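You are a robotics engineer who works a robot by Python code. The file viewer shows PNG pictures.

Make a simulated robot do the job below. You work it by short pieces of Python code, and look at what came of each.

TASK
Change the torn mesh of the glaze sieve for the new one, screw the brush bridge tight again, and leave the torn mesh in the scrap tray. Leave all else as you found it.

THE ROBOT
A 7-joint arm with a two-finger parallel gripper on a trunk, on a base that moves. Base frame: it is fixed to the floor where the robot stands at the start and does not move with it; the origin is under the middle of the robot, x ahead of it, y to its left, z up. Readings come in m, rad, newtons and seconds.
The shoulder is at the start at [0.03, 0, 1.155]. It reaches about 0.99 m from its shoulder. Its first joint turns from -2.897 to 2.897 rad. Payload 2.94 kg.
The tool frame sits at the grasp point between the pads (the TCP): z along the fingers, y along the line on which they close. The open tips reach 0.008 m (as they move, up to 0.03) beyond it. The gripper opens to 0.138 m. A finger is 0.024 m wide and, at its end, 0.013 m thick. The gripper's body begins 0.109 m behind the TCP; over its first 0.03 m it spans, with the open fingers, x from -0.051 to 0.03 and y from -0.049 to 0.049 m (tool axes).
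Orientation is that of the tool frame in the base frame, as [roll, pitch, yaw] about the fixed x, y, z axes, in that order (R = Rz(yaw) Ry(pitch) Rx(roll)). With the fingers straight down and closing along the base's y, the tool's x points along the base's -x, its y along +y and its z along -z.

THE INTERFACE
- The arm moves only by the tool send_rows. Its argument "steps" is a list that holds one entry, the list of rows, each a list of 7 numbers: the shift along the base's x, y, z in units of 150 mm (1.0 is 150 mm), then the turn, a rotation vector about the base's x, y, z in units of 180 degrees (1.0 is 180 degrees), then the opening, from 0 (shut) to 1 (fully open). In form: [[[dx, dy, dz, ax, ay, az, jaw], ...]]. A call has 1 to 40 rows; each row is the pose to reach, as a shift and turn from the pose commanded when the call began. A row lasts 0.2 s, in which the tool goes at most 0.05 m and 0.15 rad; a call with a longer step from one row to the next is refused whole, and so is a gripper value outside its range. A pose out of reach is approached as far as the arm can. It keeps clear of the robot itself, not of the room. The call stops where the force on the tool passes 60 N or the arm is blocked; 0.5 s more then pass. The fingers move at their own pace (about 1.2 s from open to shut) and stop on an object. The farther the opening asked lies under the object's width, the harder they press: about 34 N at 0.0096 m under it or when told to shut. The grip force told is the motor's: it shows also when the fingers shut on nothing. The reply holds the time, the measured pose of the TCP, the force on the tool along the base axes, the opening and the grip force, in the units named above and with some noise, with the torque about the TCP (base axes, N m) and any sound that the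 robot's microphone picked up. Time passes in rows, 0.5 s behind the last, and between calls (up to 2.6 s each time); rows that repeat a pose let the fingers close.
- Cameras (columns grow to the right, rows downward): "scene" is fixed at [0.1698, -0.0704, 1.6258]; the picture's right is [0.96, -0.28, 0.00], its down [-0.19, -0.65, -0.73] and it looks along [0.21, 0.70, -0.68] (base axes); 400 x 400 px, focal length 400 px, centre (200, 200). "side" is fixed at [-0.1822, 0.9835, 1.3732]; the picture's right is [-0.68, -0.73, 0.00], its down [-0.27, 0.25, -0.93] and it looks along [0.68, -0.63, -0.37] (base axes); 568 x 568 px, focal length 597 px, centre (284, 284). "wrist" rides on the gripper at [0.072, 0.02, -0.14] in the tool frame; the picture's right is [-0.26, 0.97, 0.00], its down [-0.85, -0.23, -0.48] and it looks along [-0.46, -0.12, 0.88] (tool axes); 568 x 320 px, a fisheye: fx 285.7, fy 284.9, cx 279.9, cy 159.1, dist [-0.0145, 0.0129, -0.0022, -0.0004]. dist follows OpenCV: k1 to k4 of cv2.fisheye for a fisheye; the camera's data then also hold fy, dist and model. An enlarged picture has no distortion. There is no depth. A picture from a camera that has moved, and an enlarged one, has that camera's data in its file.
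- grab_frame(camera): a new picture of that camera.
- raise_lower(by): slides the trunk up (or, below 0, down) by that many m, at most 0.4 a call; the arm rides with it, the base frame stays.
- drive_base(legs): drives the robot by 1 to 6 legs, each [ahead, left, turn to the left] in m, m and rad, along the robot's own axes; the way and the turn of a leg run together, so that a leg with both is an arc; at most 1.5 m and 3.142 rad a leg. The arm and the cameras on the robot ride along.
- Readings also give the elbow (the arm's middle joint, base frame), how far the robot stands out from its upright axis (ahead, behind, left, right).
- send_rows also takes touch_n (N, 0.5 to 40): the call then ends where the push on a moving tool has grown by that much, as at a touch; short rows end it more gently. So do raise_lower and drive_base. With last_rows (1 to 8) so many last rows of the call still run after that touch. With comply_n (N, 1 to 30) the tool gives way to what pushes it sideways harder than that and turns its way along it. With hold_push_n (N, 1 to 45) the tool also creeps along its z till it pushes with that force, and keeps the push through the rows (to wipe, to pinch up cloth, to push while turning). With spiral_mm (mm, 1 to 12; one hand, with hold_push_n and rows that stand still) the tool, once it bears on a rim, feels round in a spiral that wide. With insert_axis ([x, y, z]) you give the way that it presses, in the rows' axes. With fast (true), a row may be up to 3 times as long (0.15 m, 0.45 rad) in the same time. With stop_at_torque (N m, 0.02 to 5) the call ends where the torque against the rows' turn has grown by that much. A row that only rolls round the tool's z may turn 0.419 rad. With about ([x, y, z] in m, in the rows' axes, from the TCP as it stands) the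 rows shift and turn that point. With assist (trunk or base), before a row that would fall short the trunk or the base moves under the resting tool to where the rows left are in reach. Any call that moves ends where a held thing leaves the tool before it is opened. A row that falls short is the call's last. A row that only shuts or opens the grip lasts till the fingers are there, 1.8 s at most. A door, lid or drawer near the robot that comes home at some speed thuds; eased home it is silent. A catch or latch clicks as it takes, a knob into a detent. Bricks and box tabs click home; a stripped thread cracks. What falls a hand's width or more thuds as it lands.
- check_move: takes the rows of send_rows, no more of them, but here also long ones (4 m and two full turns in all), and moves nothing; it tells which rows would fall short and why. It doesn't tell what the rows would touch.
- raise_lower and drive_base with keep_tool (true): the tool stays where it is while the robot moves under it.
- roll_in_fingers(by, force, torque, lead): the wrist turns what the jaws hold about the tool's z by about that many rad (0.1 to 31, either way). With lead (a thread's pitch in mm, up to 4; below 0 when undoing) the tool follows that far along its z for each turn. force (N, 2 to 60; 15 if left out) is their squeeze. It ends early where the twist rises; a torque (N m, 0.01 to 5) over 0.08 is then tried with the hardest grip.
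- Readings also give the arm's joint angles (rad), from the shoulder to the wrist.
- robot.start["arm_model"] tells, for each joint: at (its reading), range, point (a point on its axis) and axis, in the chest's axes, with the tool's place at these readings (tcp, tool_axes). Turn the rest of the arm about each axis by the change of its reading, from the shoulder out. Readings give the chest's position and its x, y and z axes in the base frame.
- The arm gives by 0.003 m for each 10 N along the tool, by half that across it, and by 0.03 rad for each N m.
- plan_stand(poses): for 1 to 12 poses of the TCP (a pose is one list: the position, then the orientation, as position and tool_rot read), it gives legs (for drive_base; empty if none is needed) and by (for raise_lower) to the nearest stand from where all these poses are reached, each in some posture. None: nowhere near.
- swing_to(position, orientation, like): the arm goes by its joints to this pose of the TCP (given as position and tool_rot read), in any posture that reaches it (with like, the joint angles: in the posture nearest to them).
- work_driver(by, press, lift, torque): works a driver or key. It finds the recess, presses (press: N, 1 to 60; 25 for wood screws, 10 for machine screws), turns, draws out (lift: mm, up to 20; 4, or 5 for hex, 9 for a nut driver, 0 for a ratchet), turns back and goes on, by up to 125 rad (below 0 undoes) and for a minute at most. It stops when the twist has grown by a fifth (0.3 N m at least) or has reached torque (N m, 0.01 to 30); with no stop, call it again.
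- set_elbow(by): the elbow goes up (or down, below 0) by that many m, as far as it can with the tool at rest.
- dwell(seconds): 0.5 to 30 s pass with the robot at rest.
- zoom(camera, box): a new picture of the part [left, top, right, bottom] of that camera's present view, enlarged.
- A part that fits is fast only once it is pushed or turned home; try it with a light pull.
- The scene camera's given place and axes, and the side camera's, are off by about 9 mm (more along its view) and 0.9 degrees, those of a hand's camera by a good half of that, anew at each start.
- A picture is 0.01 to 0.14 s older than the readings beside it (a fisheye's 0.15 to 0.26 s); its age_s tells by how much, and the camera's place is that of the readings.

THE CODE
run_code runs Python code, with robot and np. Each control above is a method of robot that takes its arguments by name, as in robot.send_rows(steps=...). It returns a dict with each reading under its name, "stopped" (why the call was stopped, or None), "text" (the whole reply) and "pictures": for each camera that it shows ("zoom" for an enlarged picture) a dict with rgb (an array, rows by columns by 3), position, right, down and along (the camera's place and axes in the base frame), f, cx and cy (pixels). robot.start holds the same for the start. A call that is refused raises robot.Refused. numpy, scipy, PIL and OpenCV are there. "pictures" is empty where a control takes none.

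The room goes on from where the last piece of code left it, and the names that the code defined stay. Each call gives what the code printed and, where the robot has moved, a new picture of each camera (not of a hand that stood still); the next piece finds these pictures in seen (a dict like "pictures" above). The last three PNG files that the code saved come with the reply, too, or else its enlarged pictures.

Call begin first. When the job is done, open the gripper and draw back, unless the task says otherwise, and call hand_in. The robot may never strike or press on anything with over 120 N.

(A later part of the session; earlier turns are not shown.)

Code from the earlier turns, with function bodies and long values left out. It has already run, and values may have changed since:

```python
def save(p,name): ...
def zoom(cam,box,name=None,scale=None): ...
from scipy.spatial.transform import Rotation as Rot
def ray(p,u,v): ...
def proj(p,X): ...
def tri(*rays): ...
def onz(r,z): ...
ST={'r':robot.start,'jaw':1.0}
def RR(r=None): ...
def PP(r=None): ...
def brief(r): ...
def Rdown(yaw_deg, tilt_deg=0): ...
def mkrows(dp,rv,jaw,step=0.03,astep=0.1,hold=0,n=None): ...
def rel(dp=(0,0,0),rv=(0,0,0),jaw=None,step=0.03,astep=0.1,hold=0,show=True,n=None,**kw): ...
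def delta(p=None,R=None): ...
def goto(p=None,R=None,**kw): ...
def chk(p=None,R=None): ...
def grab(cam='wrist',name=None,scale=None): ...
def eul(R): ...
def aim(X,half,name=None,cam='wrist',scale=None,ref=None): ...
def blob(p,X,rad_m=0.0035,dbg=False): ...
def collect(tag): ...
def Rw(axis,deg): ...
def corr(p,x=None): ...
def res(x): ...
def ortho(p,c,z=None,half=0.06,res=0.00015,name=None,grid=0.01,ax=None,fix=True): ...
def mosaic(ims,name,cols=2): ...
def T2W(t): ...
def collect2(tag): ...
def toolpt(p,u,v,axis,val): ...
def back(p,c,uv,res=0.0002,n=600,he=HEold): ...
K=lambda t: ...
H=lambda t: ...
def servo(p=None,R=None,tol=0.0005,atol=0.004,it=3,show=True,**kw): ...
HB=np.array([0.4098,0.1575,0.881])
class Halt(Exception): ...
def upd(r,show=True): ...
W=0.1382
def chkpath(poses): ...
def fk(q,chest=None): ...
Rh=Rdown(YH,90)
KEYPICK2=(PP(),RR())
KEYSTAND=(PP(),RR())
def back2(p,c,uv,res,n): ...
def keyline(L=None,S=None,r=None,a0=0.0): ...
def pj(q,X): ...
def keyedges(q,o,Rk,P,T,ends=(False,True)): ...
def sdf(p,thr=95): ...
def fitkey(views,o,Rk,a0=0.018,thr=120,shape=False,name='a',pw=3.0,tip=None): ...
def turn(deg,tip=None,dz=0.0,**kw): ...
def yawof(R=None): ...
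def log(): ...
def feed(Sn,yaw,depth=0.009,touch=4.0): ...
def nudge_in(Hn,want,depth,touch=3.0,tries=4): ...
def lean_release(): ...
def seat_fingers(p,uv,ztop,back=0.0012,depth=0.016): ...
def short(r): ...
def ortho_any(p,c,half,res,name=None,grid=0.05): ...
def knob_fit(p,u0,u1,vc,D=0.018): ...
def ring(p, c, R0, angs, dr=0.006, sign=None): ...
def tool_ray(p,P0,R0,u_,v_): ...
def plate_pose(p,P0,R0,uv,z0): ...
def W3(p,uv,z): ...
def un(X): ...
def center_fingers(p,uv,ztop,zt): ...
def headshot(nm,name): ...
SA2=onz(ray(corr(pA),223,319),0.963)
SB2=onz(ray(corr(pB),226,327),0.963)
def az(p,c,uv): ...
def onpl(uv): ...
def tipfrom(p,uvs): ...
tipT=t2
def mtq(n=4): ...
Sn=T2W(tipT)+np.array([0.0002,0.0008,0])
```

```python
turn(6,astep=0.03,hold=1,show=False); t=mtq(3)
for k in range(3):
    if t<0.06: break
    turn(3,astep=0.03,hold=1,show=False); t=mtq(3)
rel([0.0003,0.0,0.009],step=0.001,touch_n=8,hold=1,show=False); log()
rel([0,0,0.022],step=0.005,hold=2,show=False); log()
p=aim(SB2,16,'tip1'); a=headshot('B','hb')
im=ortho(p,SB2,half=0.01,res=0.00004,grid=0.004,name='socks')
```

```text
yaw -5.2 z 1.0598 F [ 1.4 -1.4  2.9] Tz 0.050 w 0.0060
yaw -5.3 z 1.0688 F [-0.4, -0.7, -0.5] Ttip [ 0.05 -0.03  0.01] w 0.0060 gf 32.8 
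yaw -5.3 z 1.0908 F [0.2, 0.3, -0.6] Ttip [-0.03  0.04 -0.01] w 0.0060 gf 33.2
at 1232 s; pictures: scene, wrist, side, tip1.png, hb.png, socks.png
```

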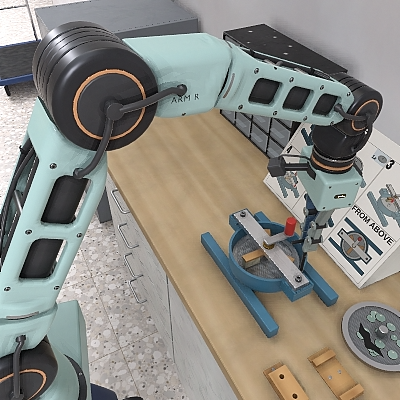

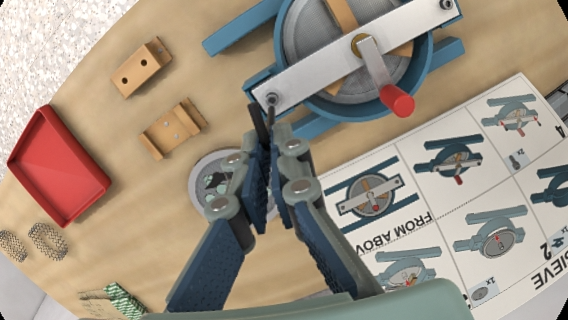

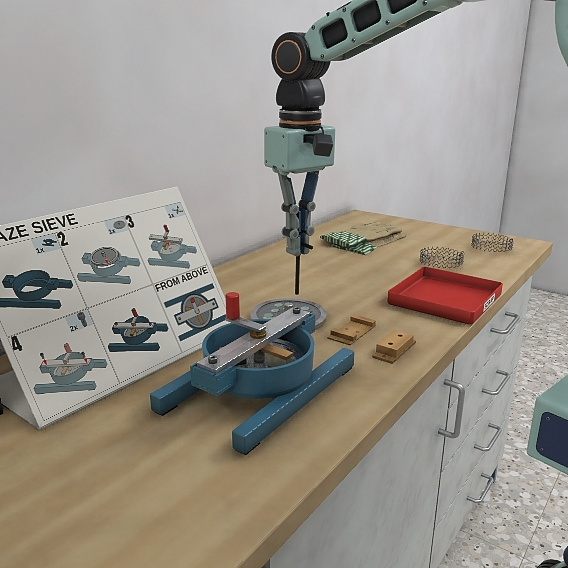

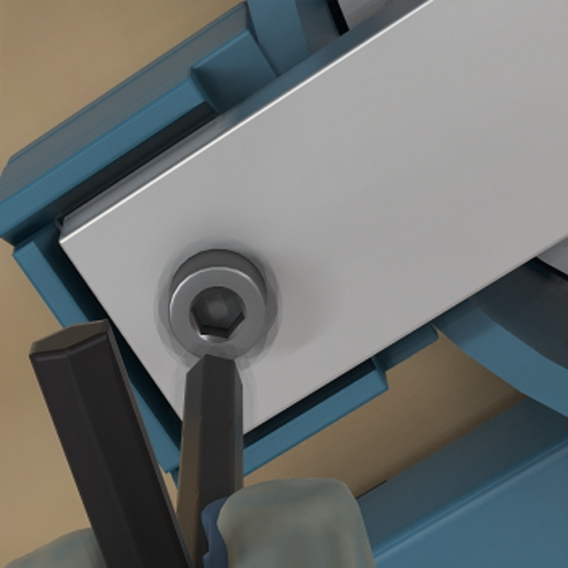

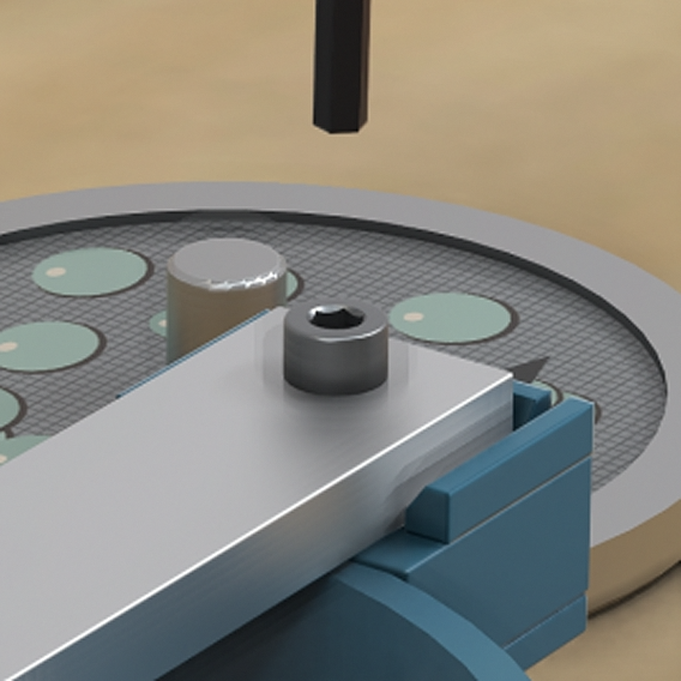

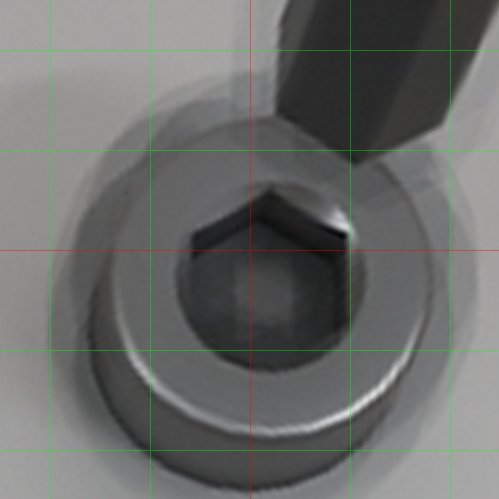

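```python
rel([0,0,0.055],step=0.015,show=False)
Rv=Rdown(65.5)
chkpath([(SA2+[0,0,0.08]-Rv@tipT,Rv),(SA2-Rv@tipT,Rv),(SA2-Rv@tipT,Rdown(-20))])
goto(SA2+[0,0,0.08]-Rv@tipT,Rv,step=0.02,astep=0.08,hold=1,show=False)
goto(SA2+[0,0,0.012]-Rv@tipT,Rv,step=0.012,hold=2,show=False)
goto(SA2+[0,0,0.003]-Rv@tipT,Rv,step=0.002,hold=3)
p=aim(T2W(tipT),22,'tip1'); a=headshot('A','ha')
```

```text
11 every row is in reach
t 1240.4 pos [0.4493 0.5521 1.0662] rot [-3.14   0.007 -1.999] F [0.5, 0.0, -1.1] T [0.01, -0.03, -0.01] w 0.006 gf 32.6 stop None
   q [-0.489, 0.586, 0.218, 1.372, -0.127, 1.189, -0.429] elbow [0.1894, 0.3311, 1.4376]
at 1240 s; pictures: scene, wrist, side, tip1.png, ha.png
```

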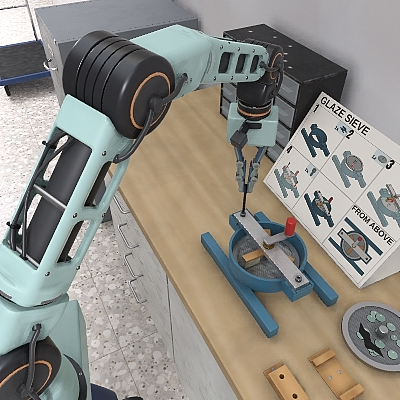

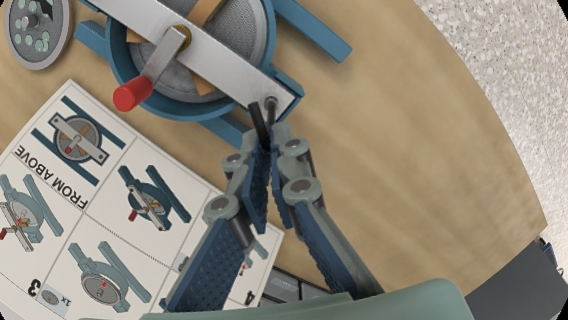

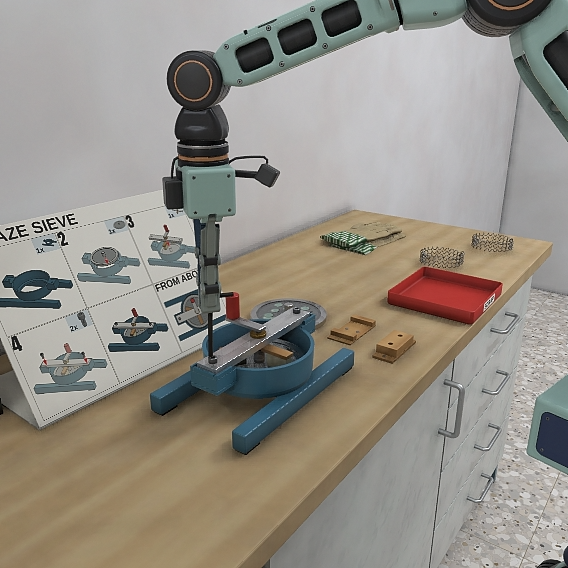

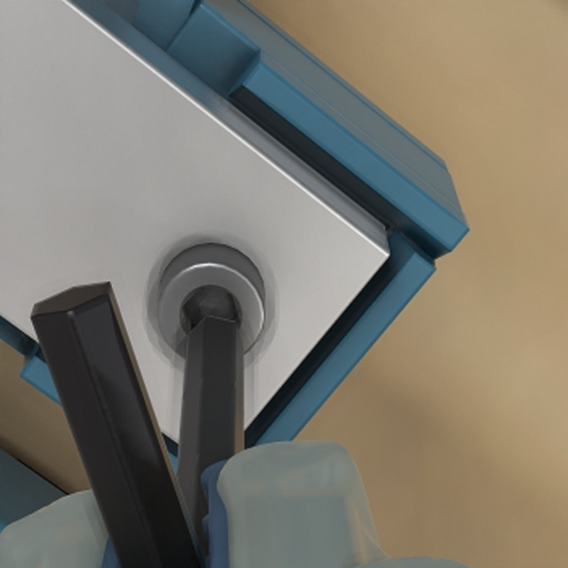

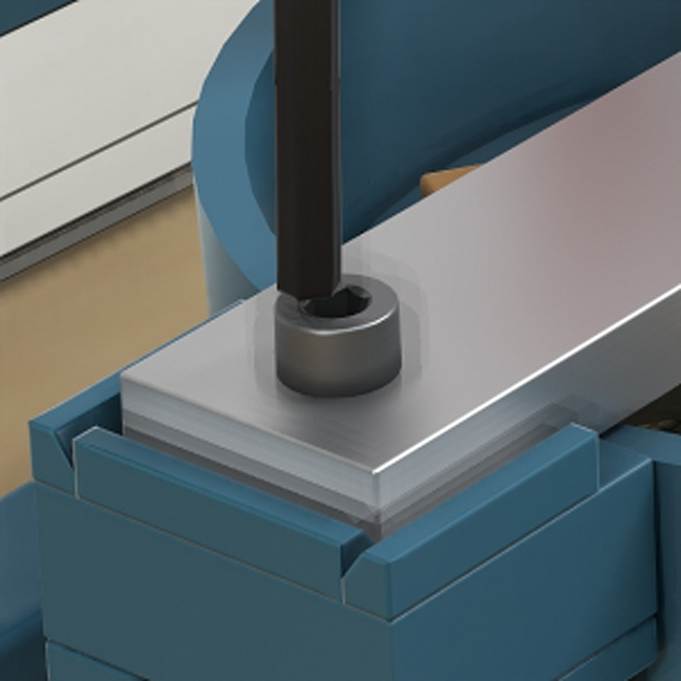

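```python
t2=tipfrom(p,[(206,316),(236,321),(187,337)])
Sm=onz(ray(corr(p),211,311),0.963); off=(Sm-T2W(t2)); print('Sm',Sm,'off',off*1000,'along side-right',off@np.array([-0.68,-0.73,0])*1000,'side says',(337-309)/(125/13.))
tipT=t2; Sn=Sm
d=Sn+[0,0,0.0018]-T2W(tipT)
rel(d,step=0.001,hold=3,show=False); print((Sn-T2W(tipT))*1000); log()
p=aim(T2W(tipT),22,'tip1'); a=headshot('A','ha')
```

```text
[[ -0.9016  -0.9455 101.1   ]
 [ -0.7169  -0.6309 101.1   ]
 [ -1.0868  -0.8773 101.1   ]]
Sm [0.4491 0.5504 0.963 ] off [-1.7216 -2.7918 -2.1102] along side-right 3.208744578137606 side says 2.912
[-0.7216  0.3082 -2.5102]
yaw 65.5 z 1.0666 F [-0.3, -0.3, 0.3] Ttip [ 0.06 -0.01  0.01] w 0.0060 gf 33.5
at 1242 s; pictures: scene, wrist, side, tip1.png, ha.png
```

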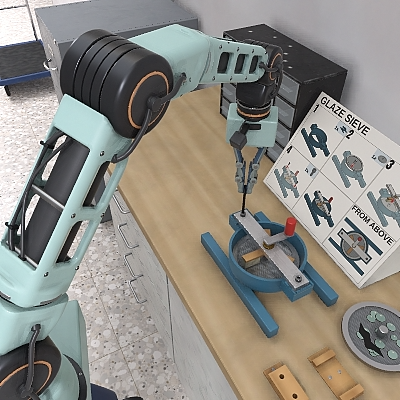

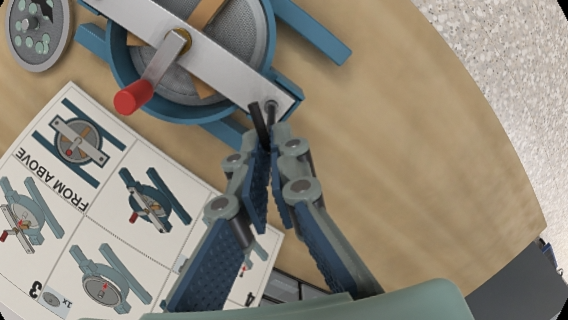

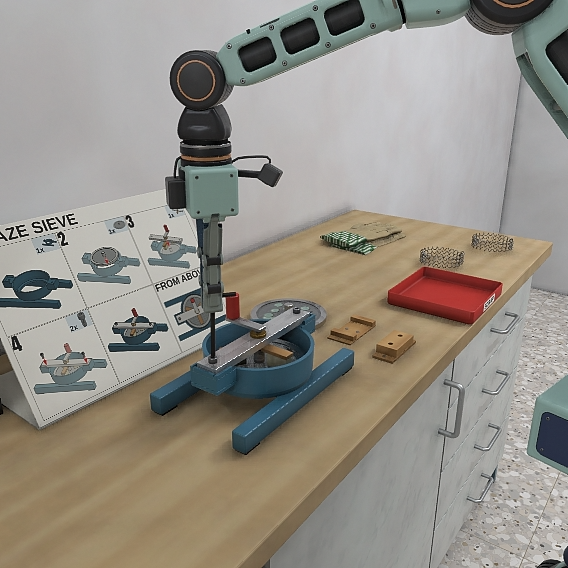

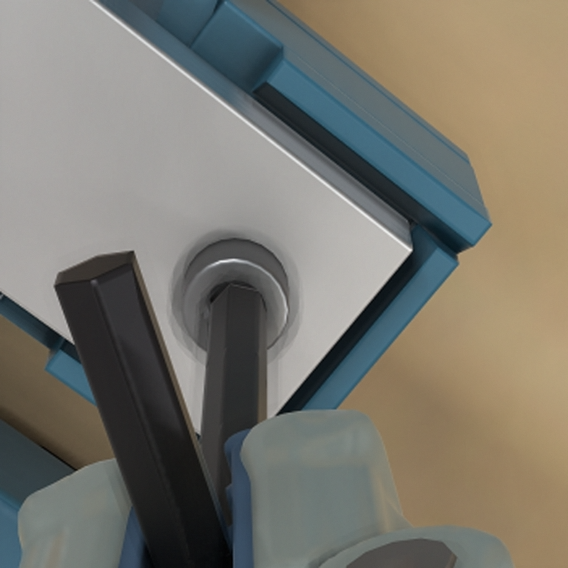

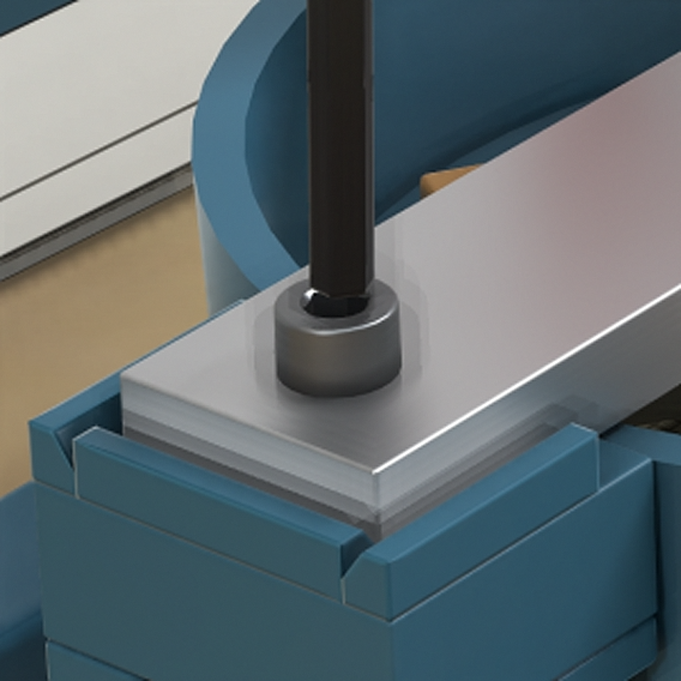

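```python
t2=tipfrom(p,[(229,284),(259,290),(210,305)])
Sm=onz(ray(corr(p),235,307),0.963); off=(Sm-T2W(t2)); print('Sm',Sm,'off',off*1000,'along side-right',off@np.array([-0.68,-0.73,0])*1000,'side says',(337-341)/(125/13.))
tipT=t2; Sn=Sm
d=Sn-T2W(tipT); rel([d[0]*0.8,d[1]*0.8,-0.0105],step=0.0005,touch_n=4.0,show=False); print('off',(Sn-T2W(tipT))*1000); log()
print(nudge_in(Sn,0.003,0.009,touch=4.0,tries=2))
p=aim(T2W(tipT),22,'tip1'); a=headshot('A','ha')
```

```text
[[  0.3688   1.065  101.1   ]
 [  0.4468   1.3287 101.1   ]
 [  0.195    1.1511 101.1   ]]
Sm [0.448  0.5498 0.963 ] off [ 0.5228  0.0191 -2.4984] along side-right -0.3694865723948538 side says -0.41600000000000004
off [ 1.8228  0.6191 -0.7984]
yaw 65.5 z 1.0649 F [0.1, 1.0, -1.2] Ttip [-0.09  0.01 -0.01] w 0.0060 gf 32.8 stopped in row 10: the force on the tool changed by as much as was asked; the commanded pose now lies on the row's line, as far along as the tool got
off [-0.6772 -0.1809  3.7016]
True
at 1249 s; pictures: scene, wrist, side, tip1.png, ha.png
```

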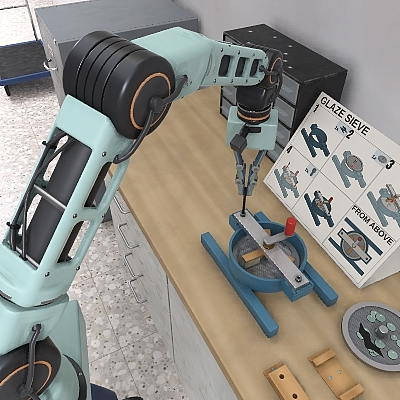

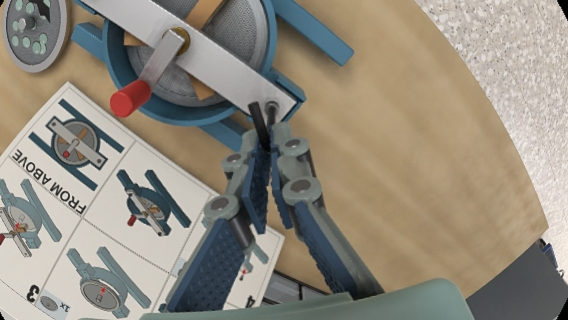

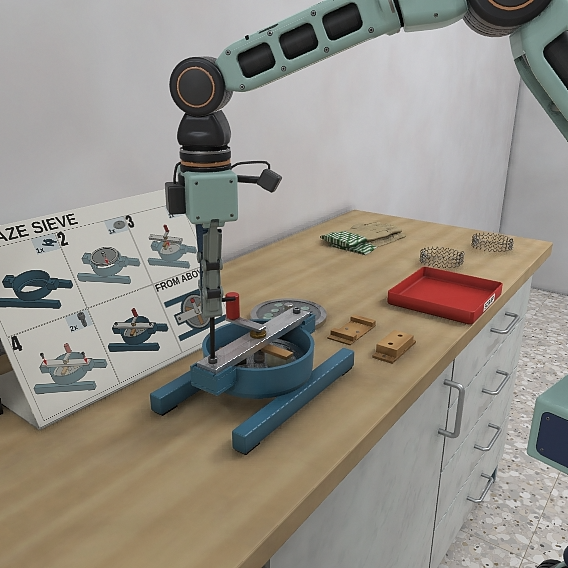

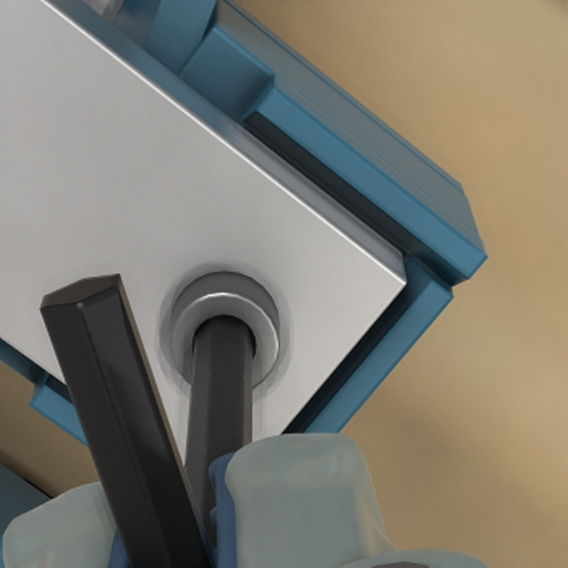

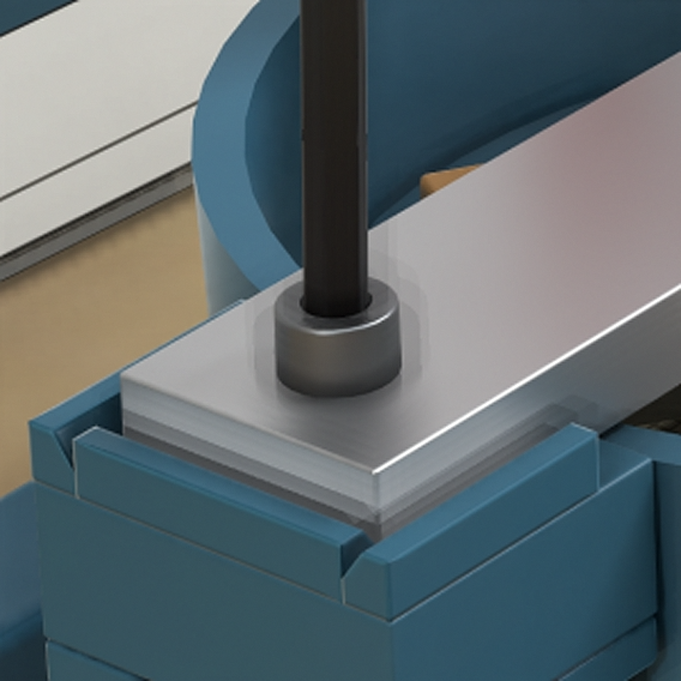

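```python
log()
rel([0,0,-0.0009],hold=2,show=False); t0=mtq(3)
for dg in [-10,-10,-10,-10,-9,-8,-7,-5,-4,-3]:
    r=turn(dg,astep=0.03,hold=1,show=False); t=mtq(4)
    if t>0.28 or ST['r']['width']>0.0069: break
p=aim(T2W(tipT),22,'tip1'); a=headshot('A','ha')
```

```text
yaw 65.5 z 1.0604 F [-0.9, 0.5, -0.3] Ttip [-0.05 -0.1   0.04] w 0.0060 gf 33.2 stopped in row 18: the force on the tool changed by as much as was asked; the commanded pose now lies on the row's line, as far along as the tool got
yaw 65.5 z 1.0603 F [ 0.2 -0.1  2.5] Tz -0.037 w 0.0060
yaw 55.6 z 1.0603 F [0.8 0.1 2.7] Tz 0.056 w 0.0060
yaw 45.6 z 1.0603 F [-0.1  1.5  2.5] Tz 0.091 w 0.0060
yaw 35.9 z 1.0588 F [0.9 0.6 2.7] Tz 0.119 w 0.0060
yaw 25.8 z 1.0588 F [1.4 1.7 2.2] Tz 0.135 w 0.0060
yaw 16.8 z 1.0588 F [1.2 1.5 2.6] Tz 0.200 w 0.0063
yaw 9.1 z 1.0588 F [2.9 2.4 2.7] Tz 0.245 w 0.0063
yaw 1.9 z 1.0588 F [2.7 1.5 3. ] Tz 0.261 w 0.0063
yaw -3.0 z 1.0588 F [2.7 1.2 2.2] Tz 0.278 w 0.0063
yaw -6.8 z 1.0588 F [3.1 1.5 0.6] Tz 0.314 w 0.0063
at 1282 s; pictures: scene, wrist, side, tip1.png, ha.png
```

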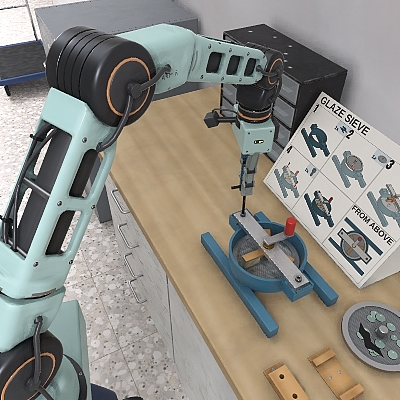

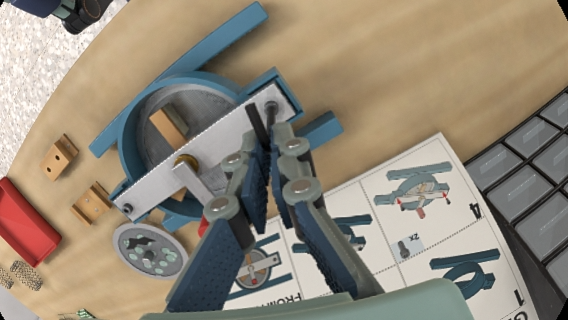

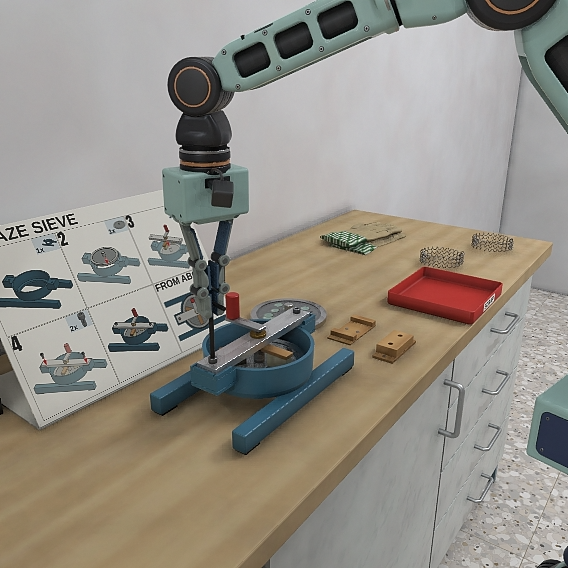

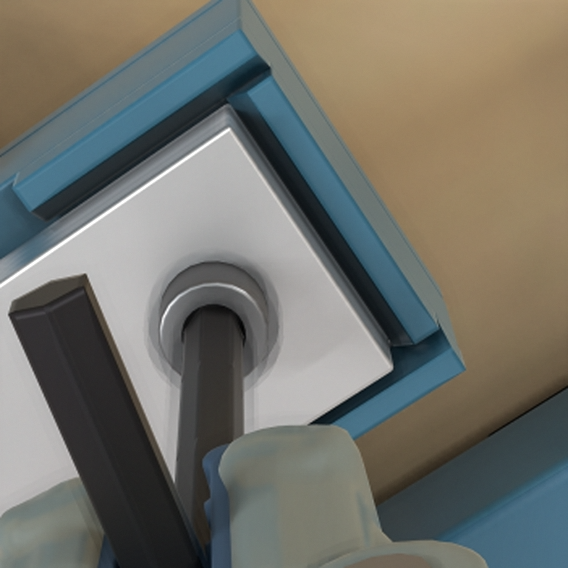

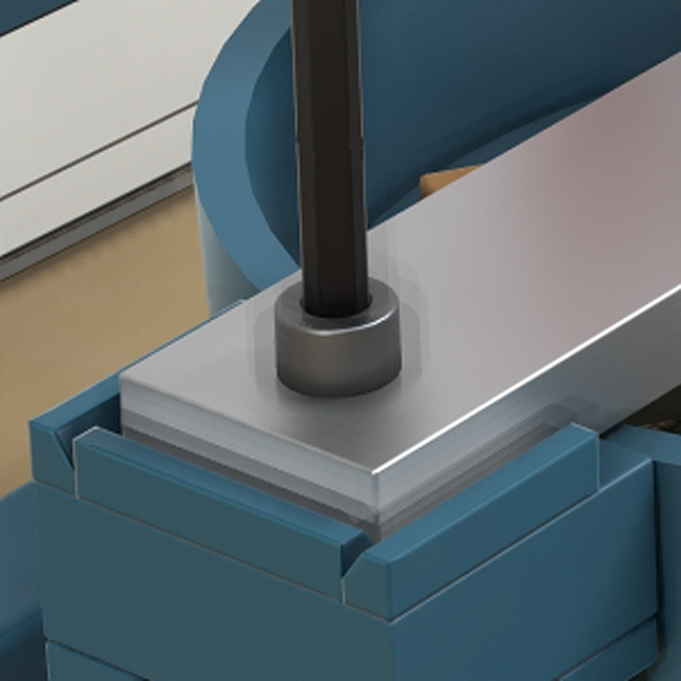

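```python
turn(5,astep=0.03,hold=1,show=False); t=mtq(3)
for k in range(3):
    if t<0.06: break
    turn(2,astep=0.03,hold=1,show=False); t=mtq(3)
rel([0.0003,0.0002,0.009],step=0.001,touch_n=8,hold=1,show=False); log()
rel([0,0,0.022],step=0.005,hold=2,show=False); log()
p=aim(SA2,16,'tip1'); a=headshot('A','ha')
im=ortho(p,SA2,half=0.01,res=0.00004,grid=0.004,name='socks')
```

```text
yaw -2.4 z 1.0588 F [1.4 1.7 2.5] Tz 0.048 w 0.0062
yaw -2.5 z 1.0671 F [0.4, -0.5, -0.1] Ttip [0.07 0.04 0.02] w 0.0062 gf 32.9 
yaw -2.5 z 1.0896 F [0.3, 0.1, 0.0] Ttip [-0.07  0.06 -0.03] w 0.0062 gf 33.2
at 1288 s; pictures: scene, wrist, side, tip1.png, ha.png, socks.png
```

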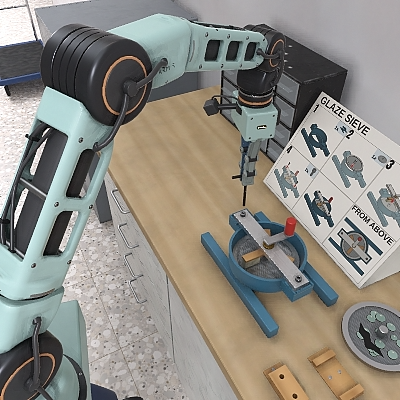

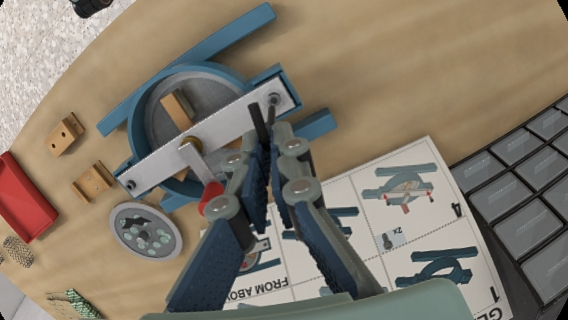

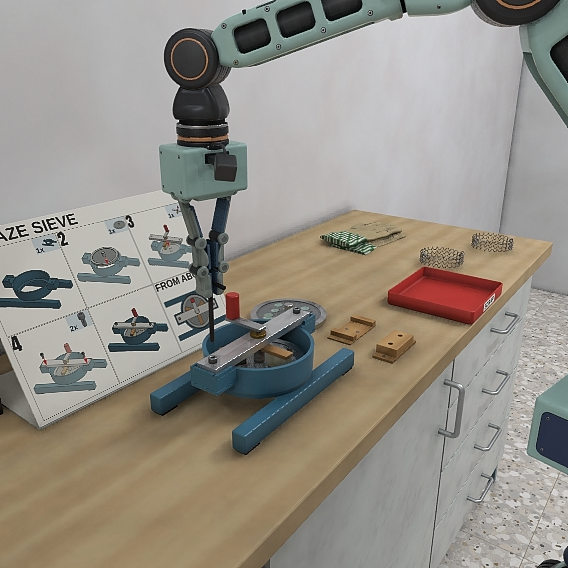

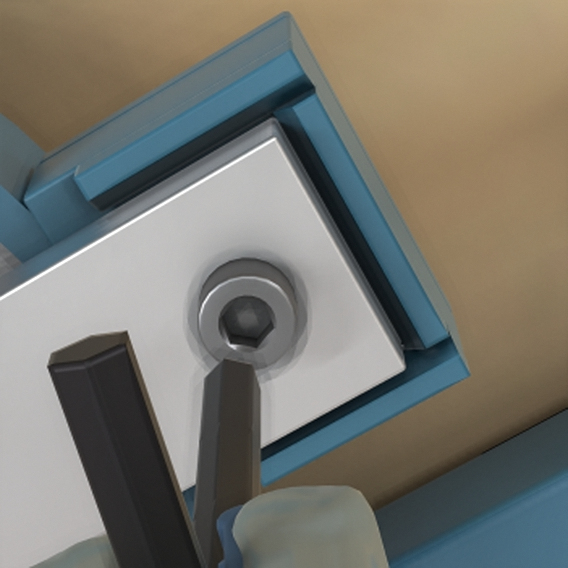

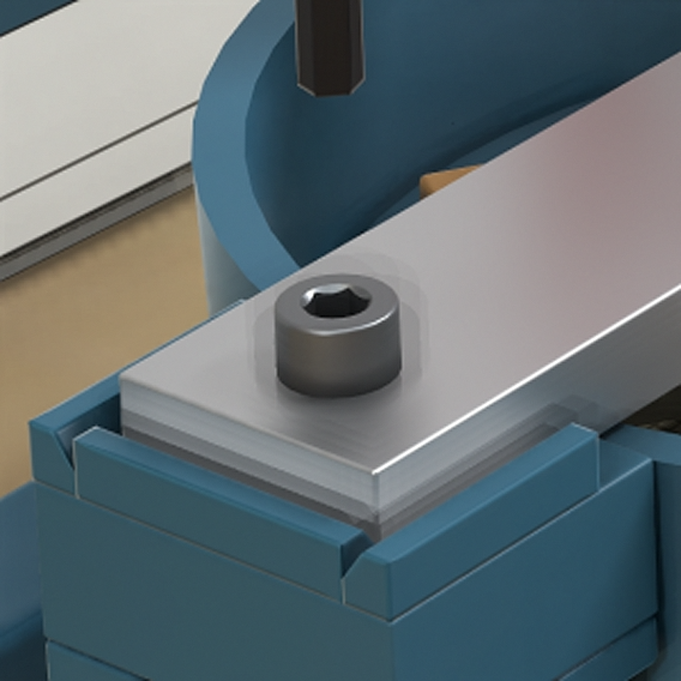

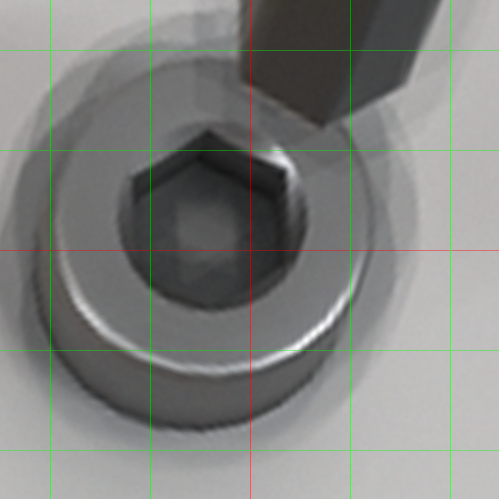

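```python
rel([0,0,0.08],step=0.02,show=False)
goto([0.38,0.38,1.17],Rdown(-40),step=0.03,hold=1,show=False)
print(ST['r'].keys())
r=upd(robot.drive_base(legs=[[0.039,-0.222,0]])); short(r)
print([l for l in r['text'].split('\n') if l.startswith(('robot x','chest','trunk'))])
Rv=Rdown(-115)
chkpath([(HB+[0,0,0.05]-Rv@tipT,Rv),(HB-[0,0,0.015]-Rv@tipT,Rv)])
```

```text
dict_keys(['stopped', 'text', 'time', 'position', 'tool_rot', 'force', 'ft_torque', 'width', 'grip_force', 'joint angles', 'elbow', "joints allow a turn about the tool's z of", 'trunk travel left (down, up)', 'robot x, y, heading', 'stands out', 'chest position', 'chest axes', 'pictures'])
t 1294.2 pos [0.4195 0.1566 1.169 ] rot [3.141 0.002 2.448] F [-0.4, 0.0, 0.3] T [-0.03, 0.01, 0.01] w 0.0062 gf 32.9 stop None
   q [-0.553, 0.117, -0.173, 1.742, 0.019, 1.285, 1.066] elbow [0.1023, 0.0326, 1.5056]
['time: 1294.2', 'position: [0.4195, 0.1566, 1.169]', 'tool_rot: [3.141, 0.002, 2.448]', 'force: [-0.4, 0.0, 0.3]', 'ft_torque: [-0.03, 0.01, 0.01]', 'width: 0.0062', 'grip_force: 32.9', 'joint angles: [-0.553, 0.117, -0.173, 1.742, 0.019, 1.285, 1.066]']
['trunk travel left (down, up): [-0.374, 0.08]', 'robot x, y, heading: [-0.0017, -0.0018, -0.007]', 'chest position: [0.0012, -0.0029, 1.1539]', 'chest axes: [[1.0, -0.0057, 0.0], [0.0057, 1.0, -0.0002], [0.0, 0.0002, 1.0]]']
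6 every row is in reach
at 1294 s; pictures: scene, wrist, side
```

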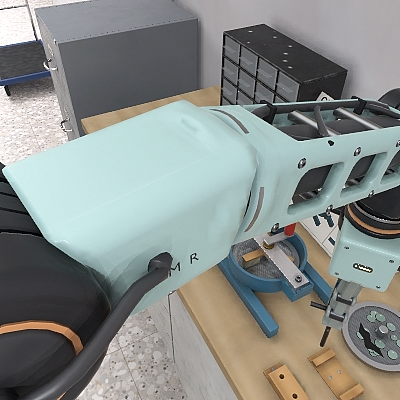

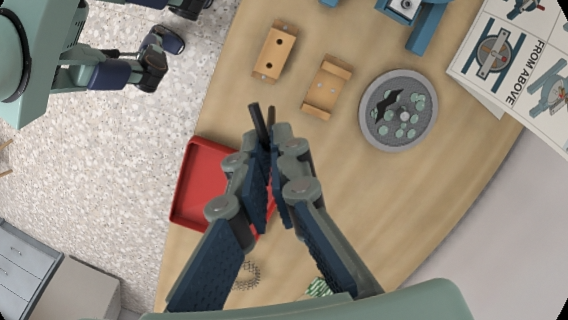

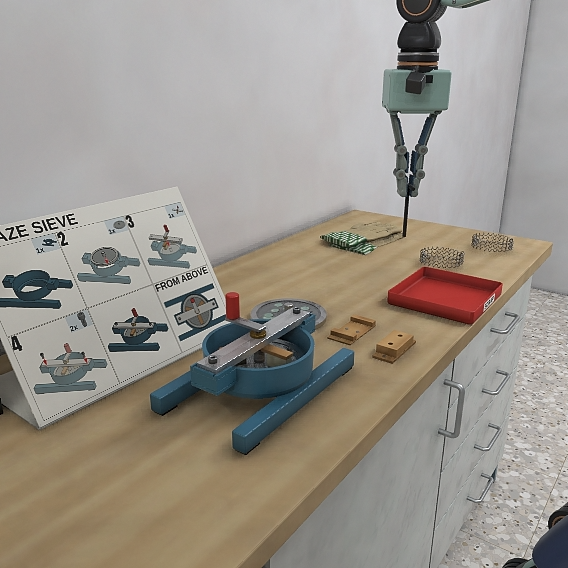

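```python
goto(HB+[0,0,0.08]-Rv@tipT,Rv,step=0.02,astep=0.08,hold=1,show=False)
goto(HB+[0,0,0.015]-Rv@tipT,Rv,step=0.012,hold=1,show=False)
goto(HB+[0,0,0.004]-Rv@tipT,Rv,step=0.003,hold=3)
p=aim(T2W(tipT),22,'tip1'); ks=aim(HB+[-0.0124,-0.0043,0.01],22,'tip2',cam='side')
```

```text
t 1301.2 pos [0.4076 0.1601 0.9864] rot [3.138 0.002 1.132] F [0.5, -0.1, -0.6] T [0.01, -0.02, 0.02] w 0.0062 gf 32.8 stop None
   q [-0.628, 0.319, -0.244, 2.061, 0.103, 0.773, 2.325] elbow [0.1515, 0.0727, 1.4865]
at 1301 s; pictures: scene, wrist, side, tip1.png, tip2.png
```

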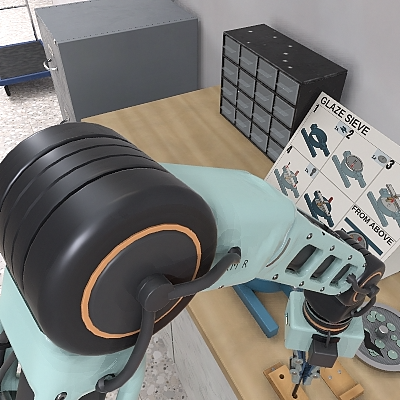

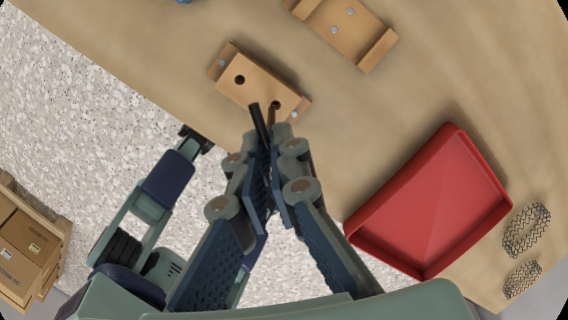

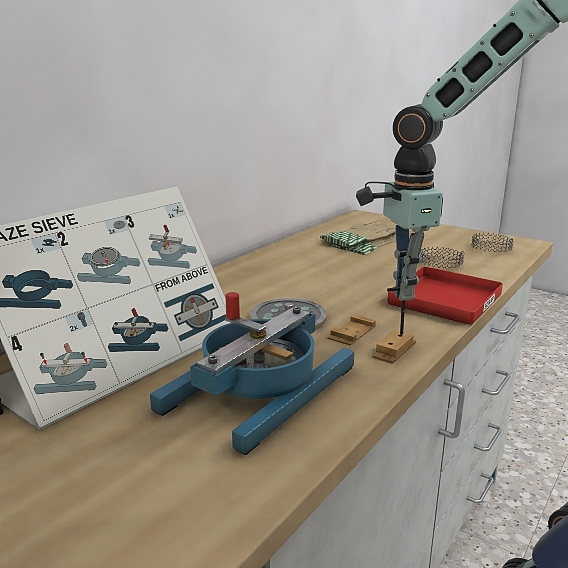

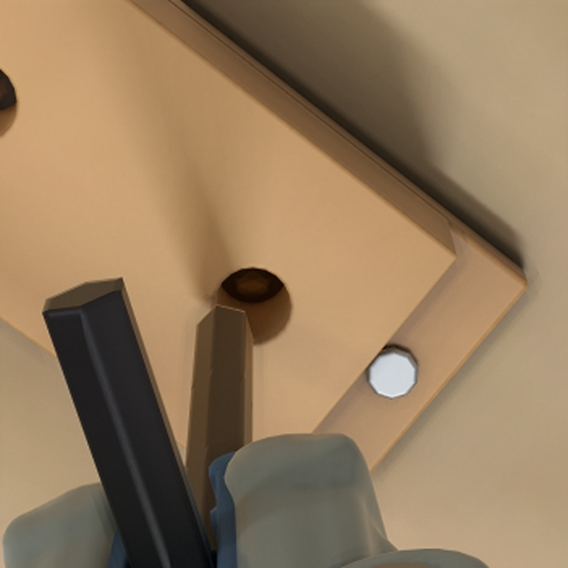

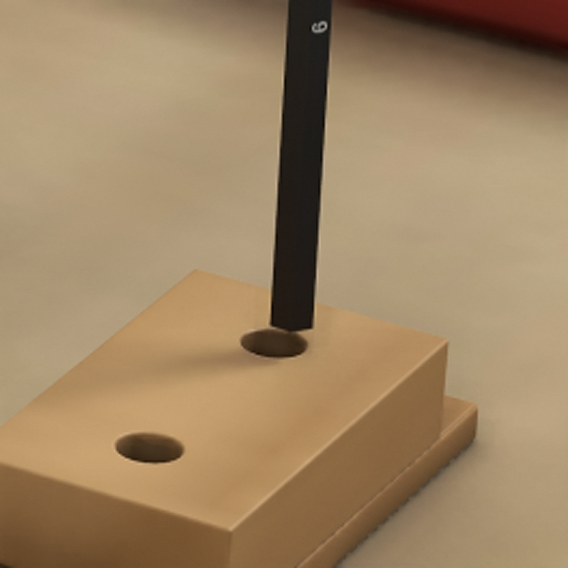

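```python
t2=tipfrom(p,[(217,305),(246,311),(197,326)])
Hn=onz(ray(corr(p),253,305),0.881); off=(Hn-T2W(t2)); print('Hn',Hn,'off',off*1000,'along side-right',off@np.array([-0.68,-0.73,0])*1000,'side says',(274-291)/(68/9.3))
tipT=t2
d=Hn+[0,0,0.002]-T2W(tipT); rel(d,step=0.001,hold=3,show=False); print((Hn-T2W(tipT))*1000)
d=Hn-T2W(tipT); rel([d[0]*0.7,d[1]*0.7,-0.0195],step=0.0005,touch_n=3.0,show=False); print('off',(Hn-T2W(tipT))*1000); log()
print(nudge_in(Hn,0.012,0.0195)); log()
p=aim(T2W(tipT),22,'tip1'); ks=aim(HB+[-0.0124,-0.0043,0.01],22,'tip2',cam='side')
```

```text
[[ -0.9932   0.7809 101.1   ]
 [ -0.8848   0.9332 101.1   ]
 [ -1.139    0.7508 101.1   ]]
Hn [0.412  0.1578 0.881 ] off [ 3.8368 -0.6771 -4.3058] along side-right -2.1147560756144435 side says -2.325
[-0.0632  1.6229 -3.1058]
off [-1.1632  0.4229 17.0942]
yaw -115.1 z 0.9650 F [0.9, -0.8, -0.6] Ttip [ 0.06  0.12 -0.01] w 0.0062 gf 33.5 stopped in row 40: the force on the tool changed by as much as was asked; the commanded pose now lies on the row's line, as far along as the tool got
True
yaw -115.1 z 0.9650 F [0.9, -0.8, -0.6] Ttip [ 0.06  0.12 -0.01] w 0.0062 gf 33.5 stopped in row 40: the force on the tool changed by as much as was asked; the commanded pose now lies on the row's line, as far along as the tool got
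at 1312 s; pictures: scene, wrist, side, tip1.png, tip2.png
```

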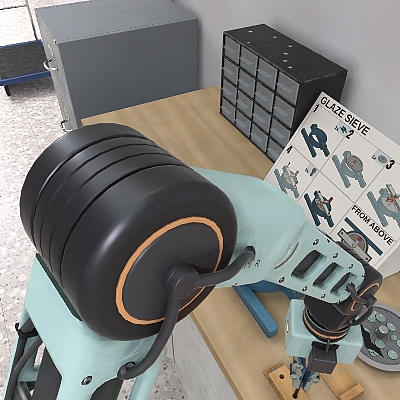

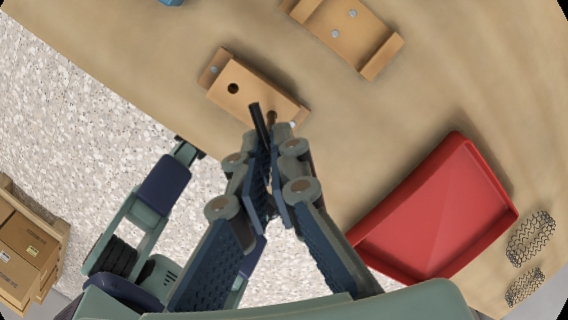

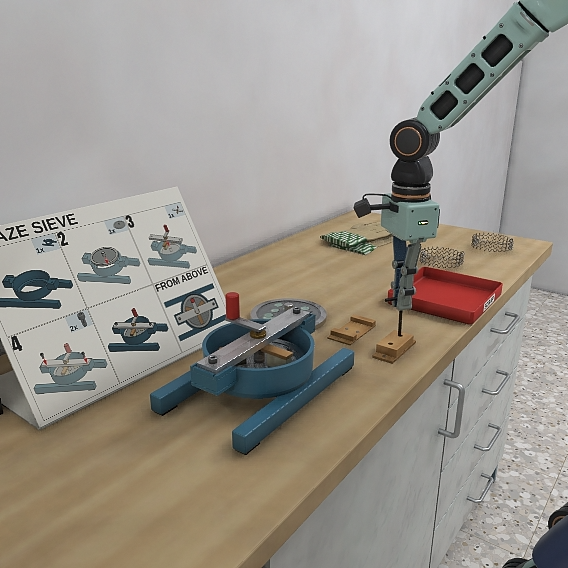

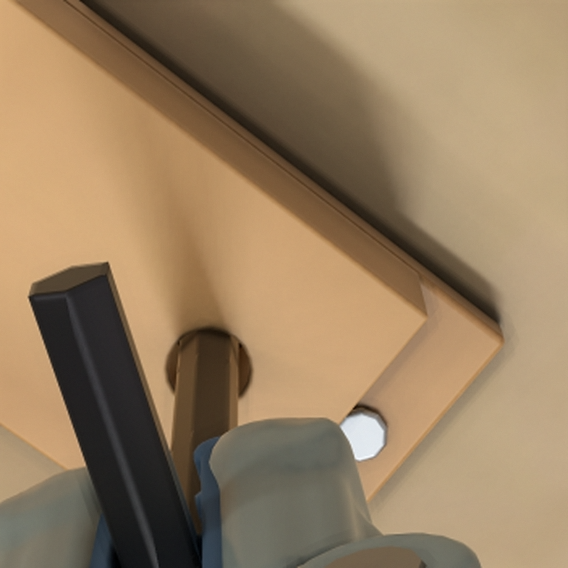

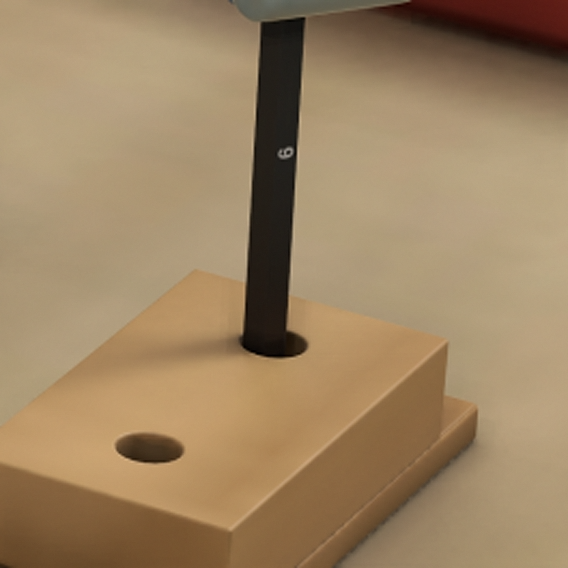

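```python
xt=RR()[:,0].copy(); xt[2]=0
rel(-0.0010*xt+[0,0,0.0005],hold=2,show=False); log()
piv=T2W(tipT)+[0,0,0.008]
rv=RR()[:,1]*np.radians(-10)
assert (Rot.from_rotvec(rv).as_matrix()@np.array([0,0,1.]))@RR()[:,0]>0
rel([0,0,0.0005],rv,astep=0.02,hold=2,about=list(map(float,piv-PP()))); log()
KEYREL2=(PP().copy(),RR().copy())
for w in [0.010,0.014,0.024]: rel(jaw=w/W,hold=2,show=False)
p=aim(T2W([0,0,0.03]),60,'g1'); ks=zoom('side',[355,270,445,360],'g2')
```

```text
yaw -115.1 z 0.9653 F [-0.5, -1.0, 1.0] Ttip [ 0.1  -0.04  0.  ] w 0.0062 gf 33.0 
t 1314.6 pos [0.4172 0.1732 0.9653] rot [3.138 0.178 1.13 ] F [0.1, -1.1, -0.1] T [0.0, 0.05, 0.06] w 0.0062 gf 33.0 stop None
   q [-0.721, 0.483, -0.274, 1.897, 0.017, 0.913, 2.463] elbow [0.185, 0.1188, 1.4599]
yaw -115.3 z 0.9653 F [0.1, -1.1, -0.1] Ttip [0.11 0.06 0.05] w 0.0062 gf 33.0
at 1317 s; pictures: scene, wrist, side, g1.png, g2.png
```

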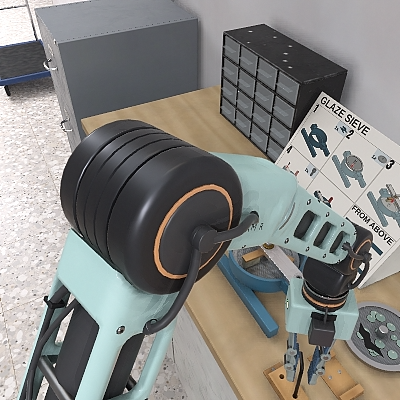

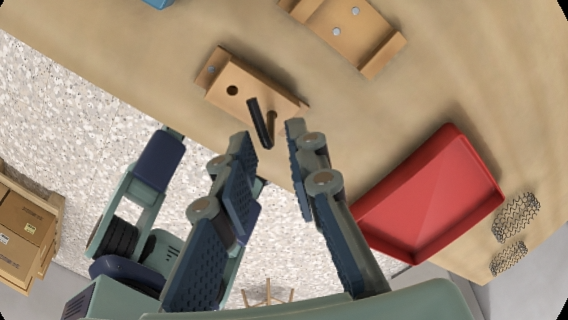

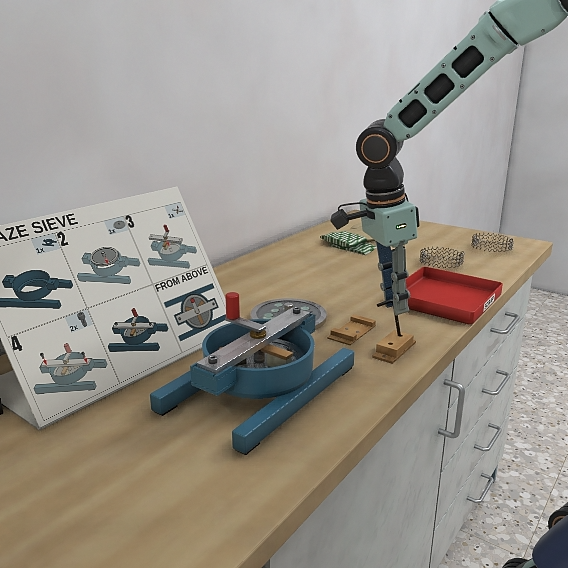

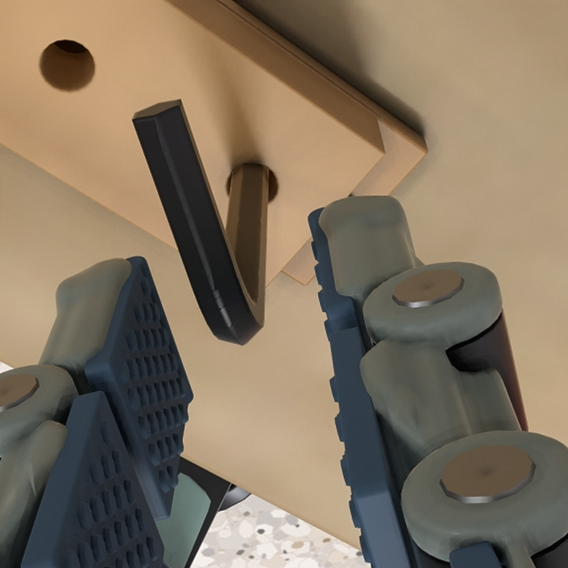

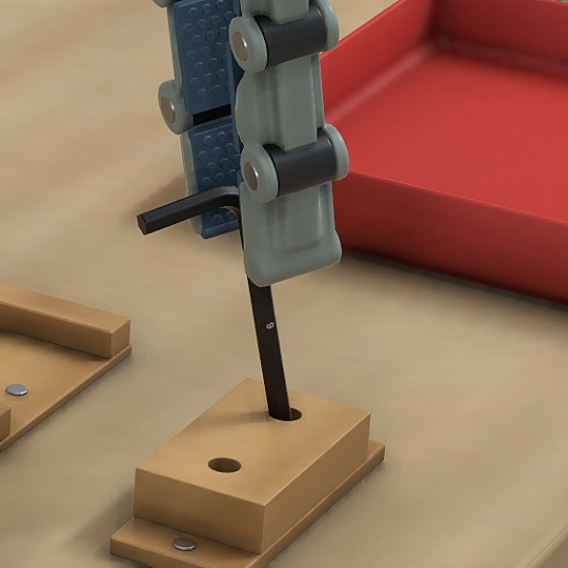

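```python
v0=p
rel(-0.06*RR()[:,2],step=0.008,hold=1,show=False)
mid=np.array([0.418,0.172,0.925])
views=[]
poses=[(np.array([0.43,0.16,1.03]),Rdown(-60)),(np.array([0.41,0.19,1.03]),Rdown(0)),(np.array([0.42,0.18,1.04]),Rdown(75)),(np.array([0.39,0.18,1.03]),Rdown(155))]
for i,(pp,R_) in enumerate(poses):
    chk(pp,R_)
    goto(pp,R_,hold=3,show=False,astep=0.12)
    if i!=2: views.append(aim(mid,75,'kv%d'%i))
brief(ST['r'])
print(Rh,KEYSTAND,KEYPICK2)
```

```text
every row is in reach
every row is in reach
every row is in reach
every row is in reach
t 1330.4 pos [0.3894 0.1797 1.0302] rot [ 3.14  -0.001 -0.432] F [0.1, 0.2, -0.1] T [0.01, 0.0, 0.01] w 0.0237 gf 0.1 stop None
   q [-0.017, 0.248, 0.518, 2.039, -0.161, 0.895, -2.089] elbow [0.1486, 0.0154, 1.4931]
[[ 0.     -0.4226  0.9063]
 [-0.     -0.9063 -0.4226]
 [ 1.      0.     -0.    ]] (array([0.3959, 0.1637, 0.9288]), array([[ 0.0015, -0.4183,  0.9083],
       [ 0.0056, -0.9083, -0.4183],
       [ 1.    ,  0.0057,  0.001 ]])) (array([0.5272, 0.1694, 0.8938]), array([[ 0.1975, -0.9803,  0.0051],
       [-0.9803, -0.1975, -0.002 ],
       [ 0.003 , -0.0046, -1.    ]]))
at 1330 s; pictures: scene, wrist, side, kv0.png, kv1.png, kv3.png
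```

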